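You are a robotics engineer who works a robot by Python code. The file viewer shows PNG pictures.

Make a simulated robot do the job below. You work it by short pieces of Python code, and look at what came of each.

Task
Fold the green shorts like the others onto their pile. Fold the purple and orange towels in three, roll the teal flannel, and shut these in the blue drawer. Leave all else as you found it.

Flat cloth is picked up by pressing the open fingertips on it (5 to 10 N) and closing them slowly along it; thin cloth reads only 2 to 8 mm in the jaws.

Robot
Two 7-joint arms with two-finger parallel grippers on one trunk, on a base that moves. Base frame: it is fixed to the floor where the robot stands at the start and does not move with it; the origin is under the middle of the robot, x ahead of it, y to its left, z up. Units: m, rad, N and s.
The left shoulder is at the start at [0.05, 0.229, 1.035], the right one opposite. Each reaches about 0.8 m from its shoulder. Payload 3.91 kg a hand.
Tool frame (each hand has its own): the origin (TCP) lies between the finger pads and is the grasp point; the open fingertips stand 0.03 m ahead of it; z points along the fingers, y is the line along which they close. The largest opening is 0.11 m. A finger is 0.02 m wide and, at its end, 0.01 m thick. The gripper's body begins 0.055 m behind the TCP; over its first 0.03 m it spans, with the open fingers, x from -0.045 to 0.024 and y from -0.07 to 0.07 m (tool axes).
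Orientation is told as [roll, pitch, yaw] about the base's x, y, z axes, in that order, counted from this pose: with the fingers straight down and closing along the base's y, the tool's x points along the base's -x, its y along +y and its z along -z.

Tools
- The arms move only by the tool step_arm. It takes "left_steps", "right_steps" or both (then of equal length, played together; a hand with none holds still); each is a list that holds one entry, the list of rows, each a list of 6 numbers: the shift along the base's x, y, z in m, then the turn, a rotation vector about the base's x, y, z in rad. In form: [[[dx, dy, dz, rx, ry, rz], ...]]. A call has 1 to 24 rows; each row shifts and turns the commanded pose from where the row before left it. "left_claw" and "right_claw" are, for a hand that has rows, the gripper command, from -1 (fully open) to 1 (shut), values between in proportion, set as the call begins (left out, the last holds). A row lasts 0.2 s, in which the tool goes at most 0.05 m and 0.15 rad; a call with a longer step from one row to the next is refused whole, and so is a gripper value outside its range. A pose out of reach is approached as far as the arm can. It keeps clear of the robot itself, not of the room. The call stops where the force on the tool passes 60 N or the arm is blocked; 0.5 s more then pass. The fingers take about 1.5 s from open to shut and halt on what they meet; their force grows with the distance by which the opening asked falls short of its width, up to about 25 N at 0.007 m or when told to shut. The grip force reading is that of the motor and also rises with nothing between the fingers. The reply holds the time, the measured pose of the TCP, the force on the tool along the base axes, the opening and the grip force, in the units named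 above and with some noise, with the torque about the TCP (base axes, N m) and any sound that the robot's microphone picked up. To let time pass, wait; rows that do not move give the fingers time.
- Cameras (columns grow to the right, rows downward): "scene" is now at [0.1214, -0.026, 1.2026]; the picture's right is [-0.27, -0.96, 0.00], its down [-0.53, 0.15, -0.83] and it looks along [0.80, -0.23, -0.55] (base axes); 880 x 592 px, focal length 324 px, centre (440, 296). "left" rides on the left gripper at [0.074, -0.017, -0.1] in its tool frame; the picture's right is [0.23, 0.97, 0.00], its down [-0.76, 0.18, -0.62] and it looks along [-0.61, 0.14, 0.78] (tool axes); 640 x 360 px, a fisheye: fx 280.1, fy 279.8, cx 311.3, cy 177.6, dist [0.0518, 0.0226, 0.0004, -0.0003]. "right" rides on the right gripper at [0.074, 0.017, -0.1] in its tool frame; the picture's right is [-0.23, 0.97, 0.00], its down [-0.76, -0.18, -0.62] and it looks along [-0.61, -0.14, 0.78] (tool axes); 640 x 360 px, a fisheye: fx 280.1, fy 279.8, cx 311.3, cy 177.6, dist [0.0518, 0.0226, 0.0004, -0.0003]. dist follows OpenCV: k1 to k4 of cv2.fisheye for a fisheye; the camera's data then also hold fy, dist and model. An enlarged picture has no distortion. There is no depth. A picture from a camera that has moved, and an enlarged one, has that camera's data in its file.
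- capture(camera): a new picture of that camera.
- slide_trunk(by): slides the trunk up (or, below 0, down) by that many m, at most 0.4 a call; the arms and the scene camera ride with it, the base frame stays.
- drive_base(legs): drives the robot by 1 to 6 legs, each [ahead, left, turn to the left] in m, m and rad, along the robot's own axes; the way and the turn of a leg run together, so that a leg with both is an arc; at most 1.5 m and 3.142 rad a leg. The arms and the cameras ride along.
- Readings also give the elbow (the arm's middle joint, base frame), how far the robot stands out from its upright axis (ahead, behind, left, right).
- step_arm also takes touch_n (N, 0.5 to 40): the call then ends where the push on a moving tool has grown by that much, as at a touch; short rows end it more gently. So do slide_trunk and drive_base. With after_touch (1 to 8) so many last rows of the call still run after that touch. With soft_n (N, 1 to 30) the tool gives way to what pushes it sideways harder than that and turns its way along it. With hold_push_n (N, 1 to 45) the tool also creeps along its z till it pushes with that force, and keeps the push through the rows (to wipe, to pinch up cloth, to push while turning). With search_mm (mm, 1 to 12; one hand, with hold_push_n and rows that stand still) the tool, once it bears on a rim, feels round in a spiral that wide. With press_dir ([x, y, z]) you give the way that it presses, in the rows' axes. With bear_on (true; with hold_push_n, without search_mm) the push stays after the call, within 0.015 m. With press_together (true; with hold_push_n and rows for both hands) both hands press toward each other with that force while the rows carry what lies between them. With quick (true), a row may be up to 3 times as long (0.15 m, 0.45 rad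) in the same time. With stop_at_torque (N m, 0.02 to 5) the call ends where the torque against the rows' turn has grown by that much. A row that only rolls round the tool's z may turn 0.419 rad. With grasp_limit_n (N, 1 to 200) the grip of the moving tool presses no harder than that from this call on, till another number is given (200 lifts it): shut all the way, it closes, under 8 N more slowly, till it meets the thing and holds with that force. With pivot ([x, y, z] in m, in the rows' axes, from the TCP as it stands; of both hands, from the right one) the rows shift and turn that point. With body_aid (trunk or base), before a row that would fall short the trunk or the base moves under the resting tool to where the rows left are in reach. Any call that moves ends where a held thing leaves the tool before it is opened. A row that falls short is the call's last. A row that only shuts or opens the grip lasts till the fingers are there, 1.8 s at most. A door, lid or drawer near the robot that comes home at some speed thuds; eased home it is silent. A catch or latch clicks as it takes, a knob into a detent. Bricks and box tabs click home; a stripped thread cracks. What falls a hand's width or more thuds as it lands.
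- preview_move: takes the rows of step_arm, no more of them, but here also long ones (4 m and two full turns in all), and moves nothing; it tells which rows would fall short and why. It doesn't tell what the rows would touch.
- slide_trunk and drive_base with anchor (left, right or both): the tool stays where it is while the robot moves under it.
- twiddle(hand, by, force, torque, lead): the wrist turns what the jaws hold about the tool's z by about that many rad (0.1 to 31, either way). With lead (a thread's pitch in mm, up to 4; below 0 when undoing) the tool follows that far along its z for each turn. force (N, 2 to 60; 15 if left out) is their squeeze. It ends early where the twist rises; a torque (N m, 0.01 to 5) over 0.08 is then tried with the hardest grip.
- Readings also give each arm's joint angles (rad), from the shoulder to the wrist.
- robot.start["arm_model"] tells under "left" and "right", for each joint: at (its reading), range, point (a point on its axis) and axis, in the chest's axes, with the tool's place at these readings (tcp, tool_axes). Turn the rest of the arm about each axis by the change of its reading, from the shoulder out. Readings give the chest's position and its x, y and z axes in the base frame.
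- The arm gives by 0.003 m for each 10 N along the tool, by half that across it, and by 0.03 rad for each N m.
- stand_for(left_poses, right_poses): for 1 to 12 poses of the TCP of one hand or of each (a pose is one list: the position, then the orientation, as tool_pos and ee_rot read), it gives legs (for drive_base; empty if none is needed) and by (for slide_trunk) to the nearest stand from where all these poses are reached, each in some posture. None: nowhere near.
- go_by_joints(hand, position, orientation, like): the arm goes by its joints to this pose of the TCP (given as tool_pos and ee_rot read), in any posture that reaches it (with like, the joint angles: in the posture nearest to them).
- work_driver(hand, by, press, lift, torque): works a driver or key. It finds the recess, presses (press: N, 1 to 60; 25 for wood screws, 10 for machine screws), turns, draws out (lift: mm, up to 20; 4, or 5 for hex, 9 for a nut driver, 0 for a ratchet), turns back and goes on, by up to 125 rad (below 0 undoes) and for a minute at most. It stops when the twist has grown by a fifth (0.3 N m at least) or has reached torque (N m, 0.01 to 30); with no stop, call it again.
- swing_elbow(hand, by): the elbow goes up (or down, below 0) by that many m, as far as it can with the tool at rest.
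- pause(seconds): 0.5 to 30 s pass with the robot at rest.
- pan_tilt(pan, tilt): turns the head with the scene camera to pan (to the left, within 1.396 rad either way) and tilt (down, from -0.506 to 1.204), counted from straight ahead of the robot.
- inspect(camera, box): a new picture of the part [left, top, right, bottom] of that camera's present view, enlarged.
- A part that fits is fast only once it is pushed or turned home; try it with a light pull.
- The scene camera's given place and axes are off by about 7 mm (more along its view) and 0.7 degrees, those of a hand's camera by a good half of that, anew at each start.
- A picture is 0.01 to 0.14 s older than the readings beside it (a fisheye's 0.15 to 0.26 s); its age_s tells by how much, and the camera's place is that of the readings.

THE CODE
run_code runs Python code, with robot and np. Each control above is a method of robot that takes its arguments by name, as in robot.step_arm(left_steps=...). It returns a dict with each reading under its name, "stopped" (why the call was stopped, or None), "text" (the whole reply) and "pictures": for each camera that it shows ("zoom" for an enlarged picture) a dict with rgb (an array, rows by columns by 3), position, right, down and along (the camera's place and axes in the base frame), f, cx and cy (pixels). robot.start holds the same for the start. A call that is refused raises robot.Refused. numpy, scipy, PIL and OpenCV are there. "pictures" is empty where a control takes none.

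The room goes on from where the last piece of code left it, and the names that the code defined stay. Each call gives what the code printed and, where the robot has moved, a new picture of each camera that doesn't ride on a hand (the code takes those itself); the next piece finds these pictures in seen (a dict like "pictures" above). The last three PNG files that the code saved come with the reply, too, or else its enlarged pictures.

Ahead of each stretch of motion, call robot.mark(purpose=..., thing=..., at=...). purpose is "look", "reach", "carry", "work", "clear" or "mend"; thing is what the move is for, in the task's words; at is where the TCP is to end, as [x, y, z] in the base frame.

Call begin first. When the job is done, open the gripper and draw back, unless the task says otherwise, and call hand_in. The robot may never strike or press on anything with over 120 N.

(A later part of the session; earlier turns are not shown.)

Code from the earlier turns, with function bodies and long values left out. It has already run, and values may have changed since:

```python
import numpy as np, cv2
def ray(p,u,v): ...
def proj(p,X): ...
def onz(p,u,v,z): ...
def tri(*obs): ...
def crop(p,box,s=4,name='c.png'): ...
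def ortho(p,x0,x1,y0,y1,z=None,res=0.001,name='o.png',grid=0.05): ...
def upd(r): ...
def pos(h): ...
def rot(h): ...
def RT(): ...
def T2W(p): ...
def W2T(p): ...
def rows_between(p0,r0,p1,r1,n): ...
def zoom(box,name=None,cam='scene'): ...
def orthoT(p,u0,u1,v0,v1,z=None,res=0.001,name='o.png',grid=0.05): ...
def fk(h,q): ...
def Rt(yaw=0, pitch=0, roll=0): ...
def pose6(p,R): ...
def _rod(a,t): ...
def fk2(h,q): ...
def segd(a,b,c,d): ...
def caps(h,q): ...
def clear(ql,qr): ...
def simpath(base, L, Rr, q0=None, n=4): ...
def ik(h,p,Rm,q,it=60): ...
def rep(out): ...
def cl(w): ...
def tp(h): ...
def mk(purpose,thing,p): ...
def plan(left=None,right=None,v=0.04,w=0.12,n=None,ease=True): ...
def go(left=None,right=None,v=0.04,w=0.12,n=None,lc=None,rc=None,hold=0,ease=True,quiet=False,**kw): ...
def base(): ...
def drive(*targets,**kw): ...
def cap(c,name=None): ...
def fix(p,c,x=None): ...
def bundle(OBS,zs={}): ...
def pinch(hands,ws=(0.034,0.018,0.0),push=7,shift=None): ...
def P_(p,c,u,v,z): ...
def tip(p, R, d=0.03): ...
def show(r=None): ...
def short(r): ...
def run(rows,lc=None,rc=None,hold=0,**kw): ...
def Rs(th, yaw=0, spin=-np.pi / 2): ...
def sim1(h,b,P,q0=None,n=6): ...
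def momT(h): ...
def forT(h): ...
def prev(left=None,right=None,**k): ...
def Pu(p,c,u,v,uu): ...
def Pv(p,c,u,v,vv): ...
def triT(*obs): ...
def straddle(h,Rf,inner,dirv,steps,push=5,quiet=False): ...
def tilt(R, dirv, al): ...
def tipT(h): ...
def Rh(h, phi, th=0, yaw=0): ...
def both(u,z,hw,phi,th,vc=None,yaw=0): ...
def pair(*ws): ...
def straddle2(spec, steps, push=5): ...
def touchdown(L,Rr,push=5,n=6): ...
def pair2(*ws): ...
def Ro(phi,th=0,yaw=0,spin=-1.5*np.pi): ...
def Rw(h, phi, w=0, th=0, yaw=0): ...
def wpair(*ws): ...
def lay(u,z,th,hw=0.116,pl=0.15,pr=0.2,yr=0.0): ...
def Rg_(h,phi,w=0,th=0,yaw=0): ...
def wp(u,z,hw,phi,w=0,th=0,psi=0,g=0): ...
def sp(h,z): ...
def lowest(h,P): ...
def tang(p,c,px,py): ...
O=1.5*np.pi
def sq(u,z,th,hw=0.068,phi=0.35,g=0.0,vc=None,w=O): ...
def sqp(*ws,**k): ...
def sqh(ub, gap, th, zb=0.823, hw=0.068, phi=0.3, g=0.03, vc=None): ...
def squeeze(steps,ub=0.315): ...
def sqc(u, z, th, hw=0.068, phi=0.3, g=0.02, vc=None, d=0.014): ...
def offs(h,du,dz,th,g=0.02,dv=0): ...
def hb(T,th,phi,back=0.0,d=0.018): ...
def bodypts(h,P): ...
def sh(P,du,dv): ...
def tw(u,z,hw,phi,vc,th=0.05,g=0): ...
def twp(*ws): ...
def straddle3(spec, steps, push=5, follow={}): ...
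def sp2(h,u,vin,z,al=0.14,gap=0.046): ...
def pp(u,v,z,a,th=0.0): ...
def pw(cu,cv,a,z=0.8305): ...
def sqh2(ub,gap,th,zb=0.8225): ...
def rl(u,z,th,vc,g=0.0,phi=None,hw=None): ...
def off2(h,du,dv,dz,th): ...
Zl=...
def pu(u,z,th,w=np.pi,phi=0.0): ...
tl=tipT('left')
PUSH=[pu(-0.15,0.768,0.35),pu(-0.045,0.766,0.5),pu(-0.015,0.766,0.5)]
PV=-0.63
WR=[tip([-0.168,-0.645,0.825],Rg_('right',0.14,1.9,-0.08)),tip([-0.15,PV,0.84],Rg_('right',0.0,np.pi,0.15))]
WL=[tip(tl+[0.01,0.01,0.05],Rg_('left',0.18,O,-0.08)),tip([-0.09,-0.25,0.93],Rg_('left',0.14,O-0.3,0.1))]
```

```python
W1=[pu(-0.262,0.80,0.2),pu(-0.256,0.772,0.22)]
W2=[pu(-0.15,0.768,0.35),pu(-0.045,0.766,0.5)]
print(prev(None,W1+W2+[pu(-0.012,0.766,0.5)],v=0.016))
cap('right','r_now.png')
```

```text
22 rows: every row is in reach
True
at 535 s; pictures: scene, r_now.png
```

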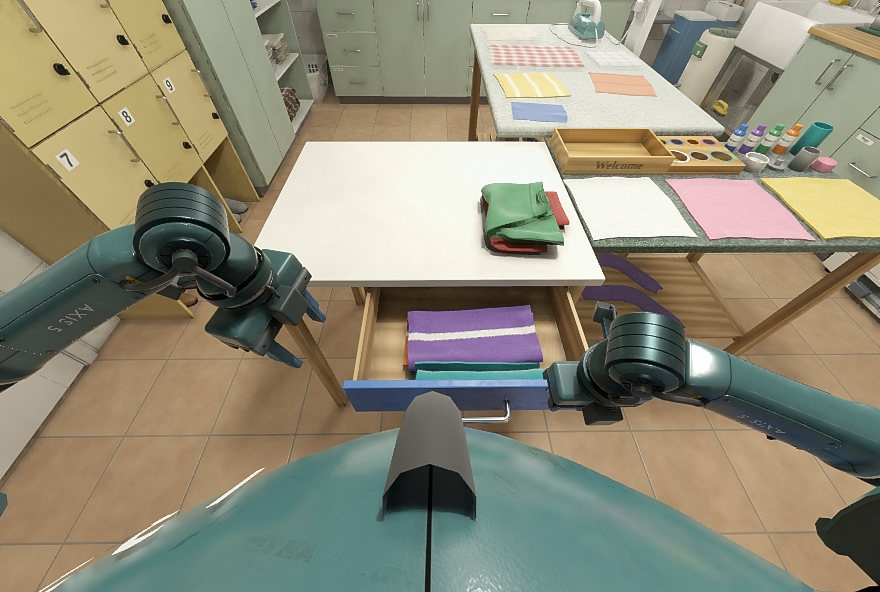

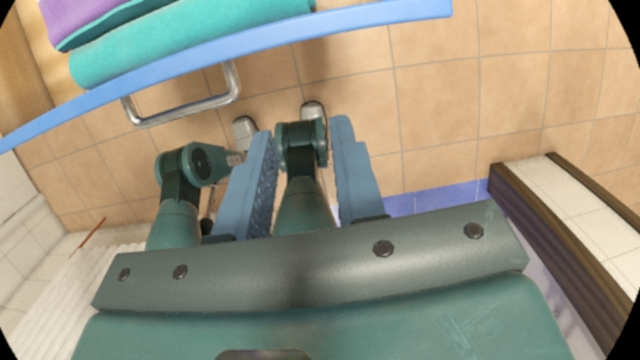

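```python
r=go(right=W1,v=0.025,quiet=True)
print(r['stopped'],forT('right'))
if not short(r):
    mk('work','blue drawer',pu(-0.018,0.766,0.5)[0])
    r=go(right=W2,v=0.015)
    print(tipT('right'),forT('right'))
cap('right','r_now.png')
```

```text
None [ 0.181  -0.5807 -0.4   ]
left [-0.2236 -0.2456  0.9592] rpy [ 0.14 -0.11 -1.89] F [0.9, 0.7, -0.1] gap 0.0597 0.1 q [ 0.75  0.9  -0.81  2.29 -1.93  1.74  2.4 ]
right [-0.0597 -0.6301  0.7928] rpy [-0.    0.5  -3.14] F [-2.7, 0.3, -1.1] gap 0.0296 0.1 q [ 0.61  0.64 -0.98  1.65 -2.66  1.19  0.86]
stopped None t 540.9
[-0.0454 -0.6299  0.7664] [-2.7157 -0.0716 -1.1   ]
at 541 s; pictures: scene, r_now.png
```

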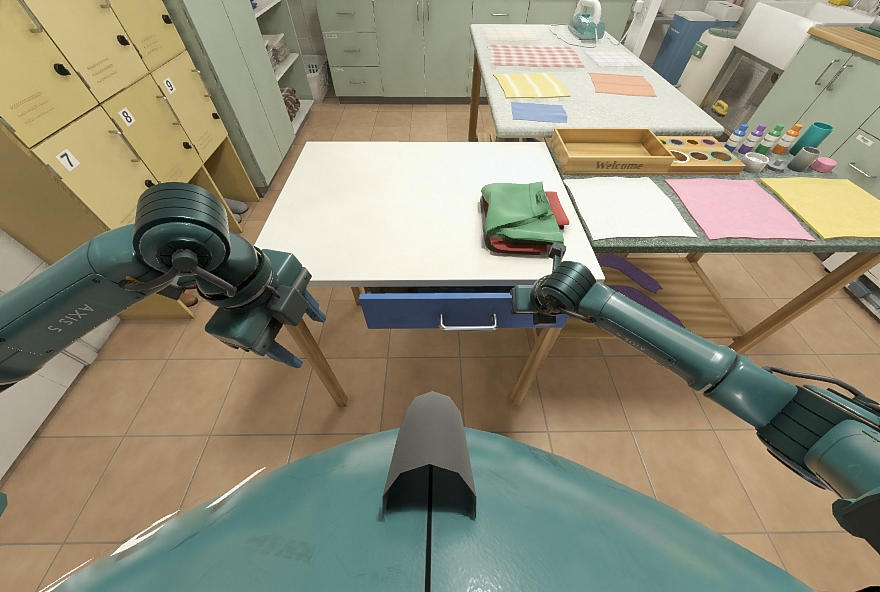

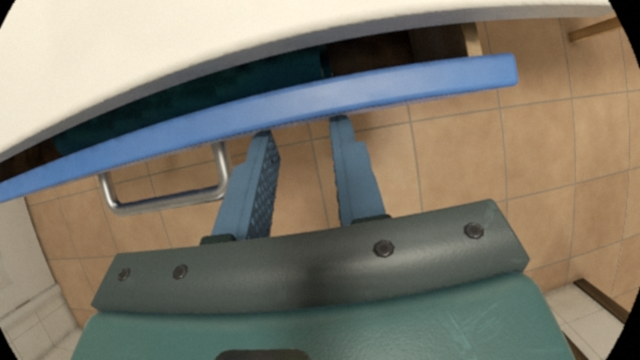

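```python
r=go(right=[pu(-0.008,0.766,0.5)],v=0.0028,ease=False,touch_n=6)
print(tipT('right'),forT('right')); print(r['text'])
cap('right','r_now.png')
```

```text
left [-0.2236 -0.2456  0.9592] rpy [ 0.14 -0.11 -1.89] F [1.0, 0.8, -0.1] gap 0.0597 0.2 q [ 0.75  0.9  -0.81  2.29 -1.93  1.74  2.4 ]
right [-0.0276 -0.63    0.7927] rpy [ 0.    0.5  -3.14] F [-2.6, -0.6, -0.1] gap 0.0296 0.1 q [ 0.67  0.58 -0.98  1.52 -2.64  1.16  0.8 ]
!! heard: thud
stopped stopped in row 14 (right hand): the force on the tool changed by as much as was asked; the commanded pose now lies on the row's line, as far along as the tool got t 544.4
[-0.0133 -0.63    0.7663] [-2.4937 -0.9495 -0.1   ]
t: 544.4
left_tool_pos: [0.2812, -0.0859, 0.9592]
left_ee_rot: [0.138, -0.108, -2.023]
left_ft_force: [1.0, 0.8, -0.1]
left_moment: [-0.11, 0.13, -0.02]
left_finger_gap: 0.0597
left_finger_force: 0.2
left_joint angles: [0.752, 0.902, -0.813, 2.293, -1.929, 1.745, 2.402]
left_elbow: [0.1681, 0.211, 1.0509]
right_tool_pos: [0.4229, -0.4934, 0.7927]
right_ee_rot: [0.0, 0.497, 3.006]
right_ft_force: [-2.6, -0.6, -0.1]
right_moment: [0.05, 0.03, 0.07]
right_finger_gap: 0.0296
right_finger_force: 0.1
right_joint angles: [0.668, 0.583, -0.976, 1.517, -2.635, 1.162, 0.801]
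right_elbow: [0.0749, -0.6332, 0.9859]
right joints allow a turn about the tool's z of: [2.443, -4.712]
trunk travel left (down, up): [-0.41, 0.093]
robot x, y, heading: [-0.0963, -0.2209, -0.139]
stands out: [0.59, 0.3, 0.53, 0.46]
chest position: [-0.094, -0.2199, 1.1896]
chest axes: [[0.9902, -0.1395, 0.0003], [0.1395, 0.9902, 0.0], [-0.0003, 0.0, 1.0]]
head pan, tilt: [-0.002, 0.901]
heard: thud
stops so far: 1
stopped in row 14 (right hand): the force on the tool changed by as much as was asked; the commanded pose now lies on the row's line, as far along as the tool got
at 544 s; pictures: scene, r_now.png
```

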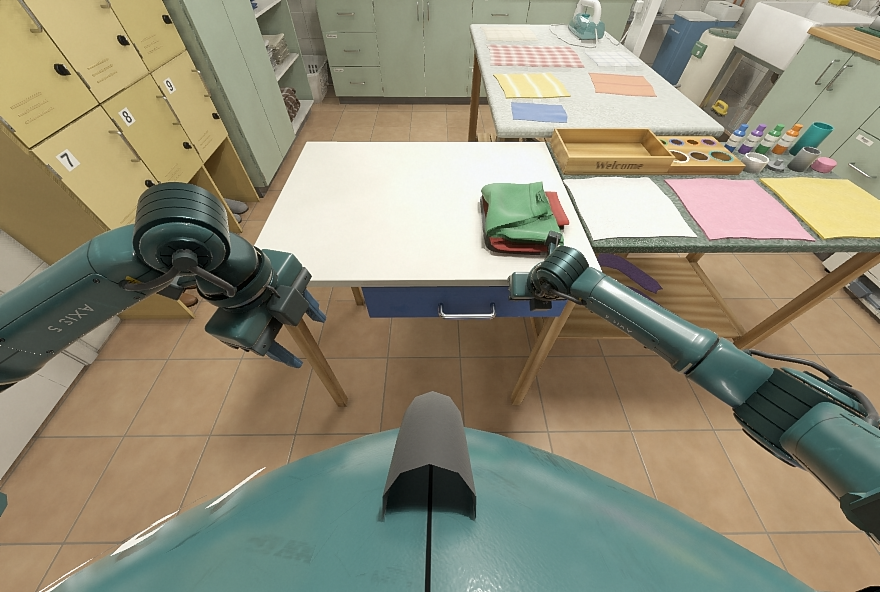

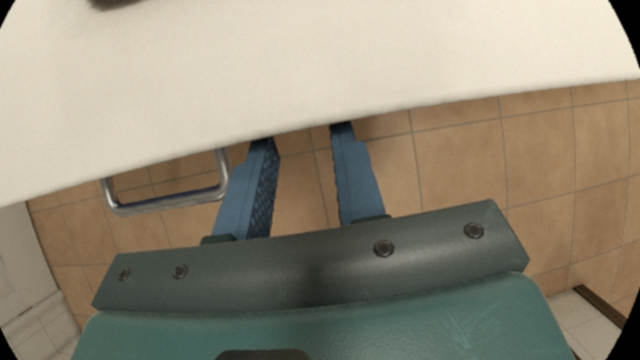

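```python
Wb=[pu(-0.07,0.79,0.45),pu(-0.2,0.90,0.25)]
Lh=[(tp('left'),rot('left'))]*2
if prev(Lh,Wb,v=0.03):
    mk('clear','blue drawer',Wb[-1][0])
    r=go(left=Lh,right=Wb,v=0.03,lc=-1,rc=-1)
zoom([320,240,620,425],'z1.png','scene')
zoom([450,150,720,300],'z2.png','scene')
cap('right','r_now.png')
```

```text
10 rows: every row is in reach
left [-0.2235 -0.2457  0.9591] rpy [ 0.14 -0.11 -1.89] F [1.0, 0.6, -0.3] gap 0.1099 0.1 q [ 0.75  0.9  -0.81  2.29 -1.93  1.74  2.4 ]
right [-0.2076 -0.6301  0.9287] rpy [0.   0.25 3.13] F [0.1, -0.7, -0.6] gap 0.1099 0.0 q [ 0.63  0.85 -0.83  2.3  -2.27  1.79  1.09]
stopped None t 547.4
at 547 s; pictures: scene, z1.png, z2.png, r_now.png
```

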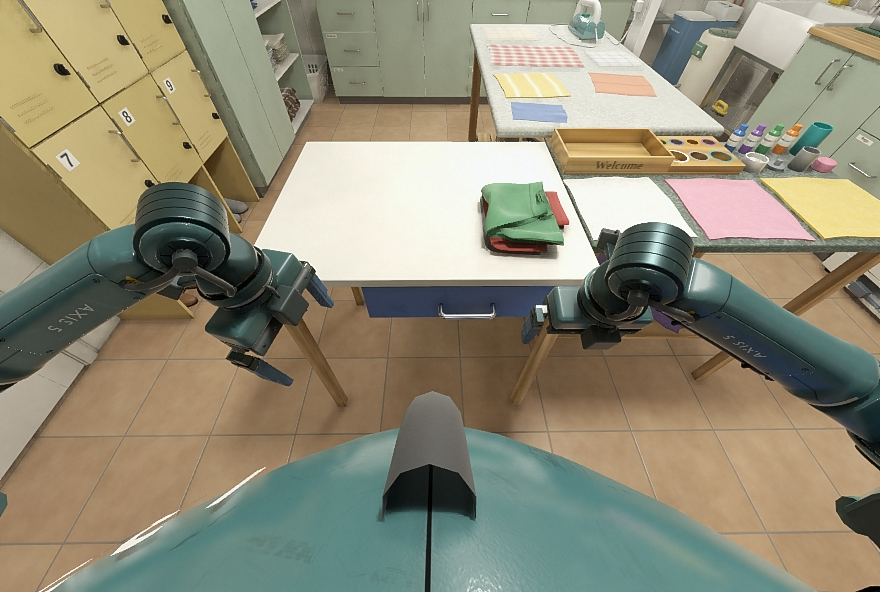

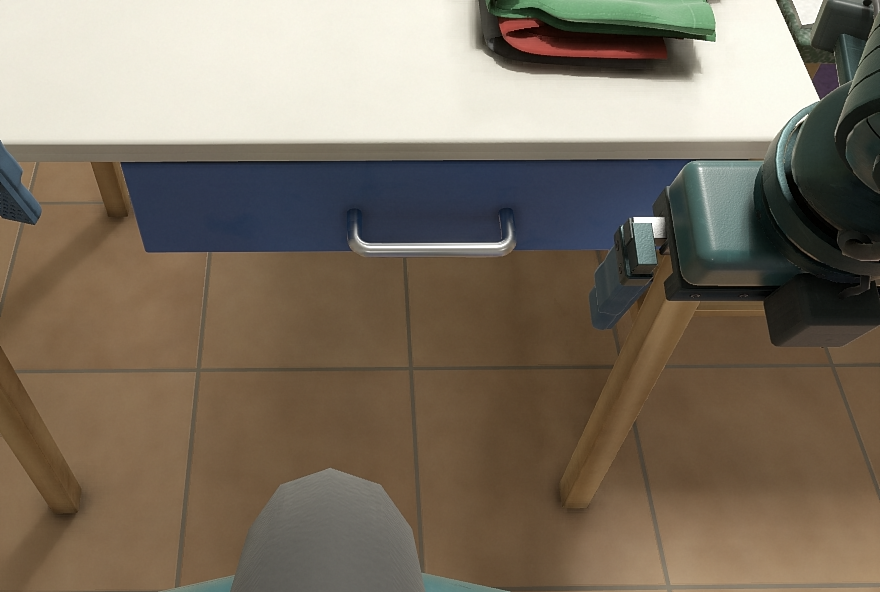

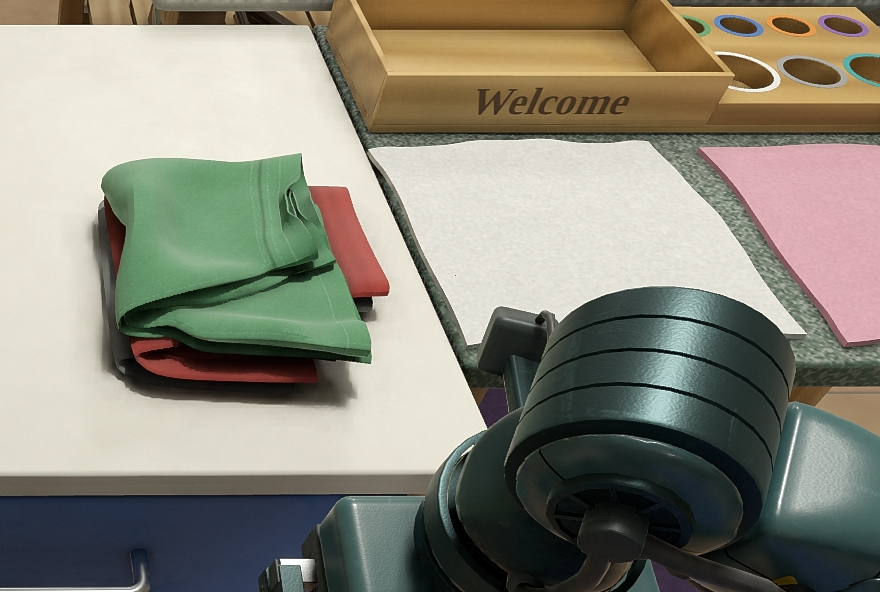

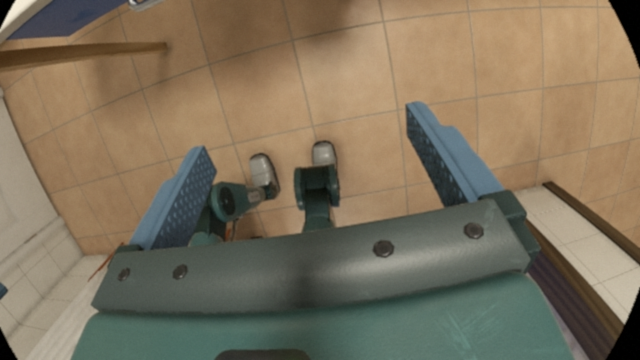

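Request:
hand_in()

```text
Handed in.
```

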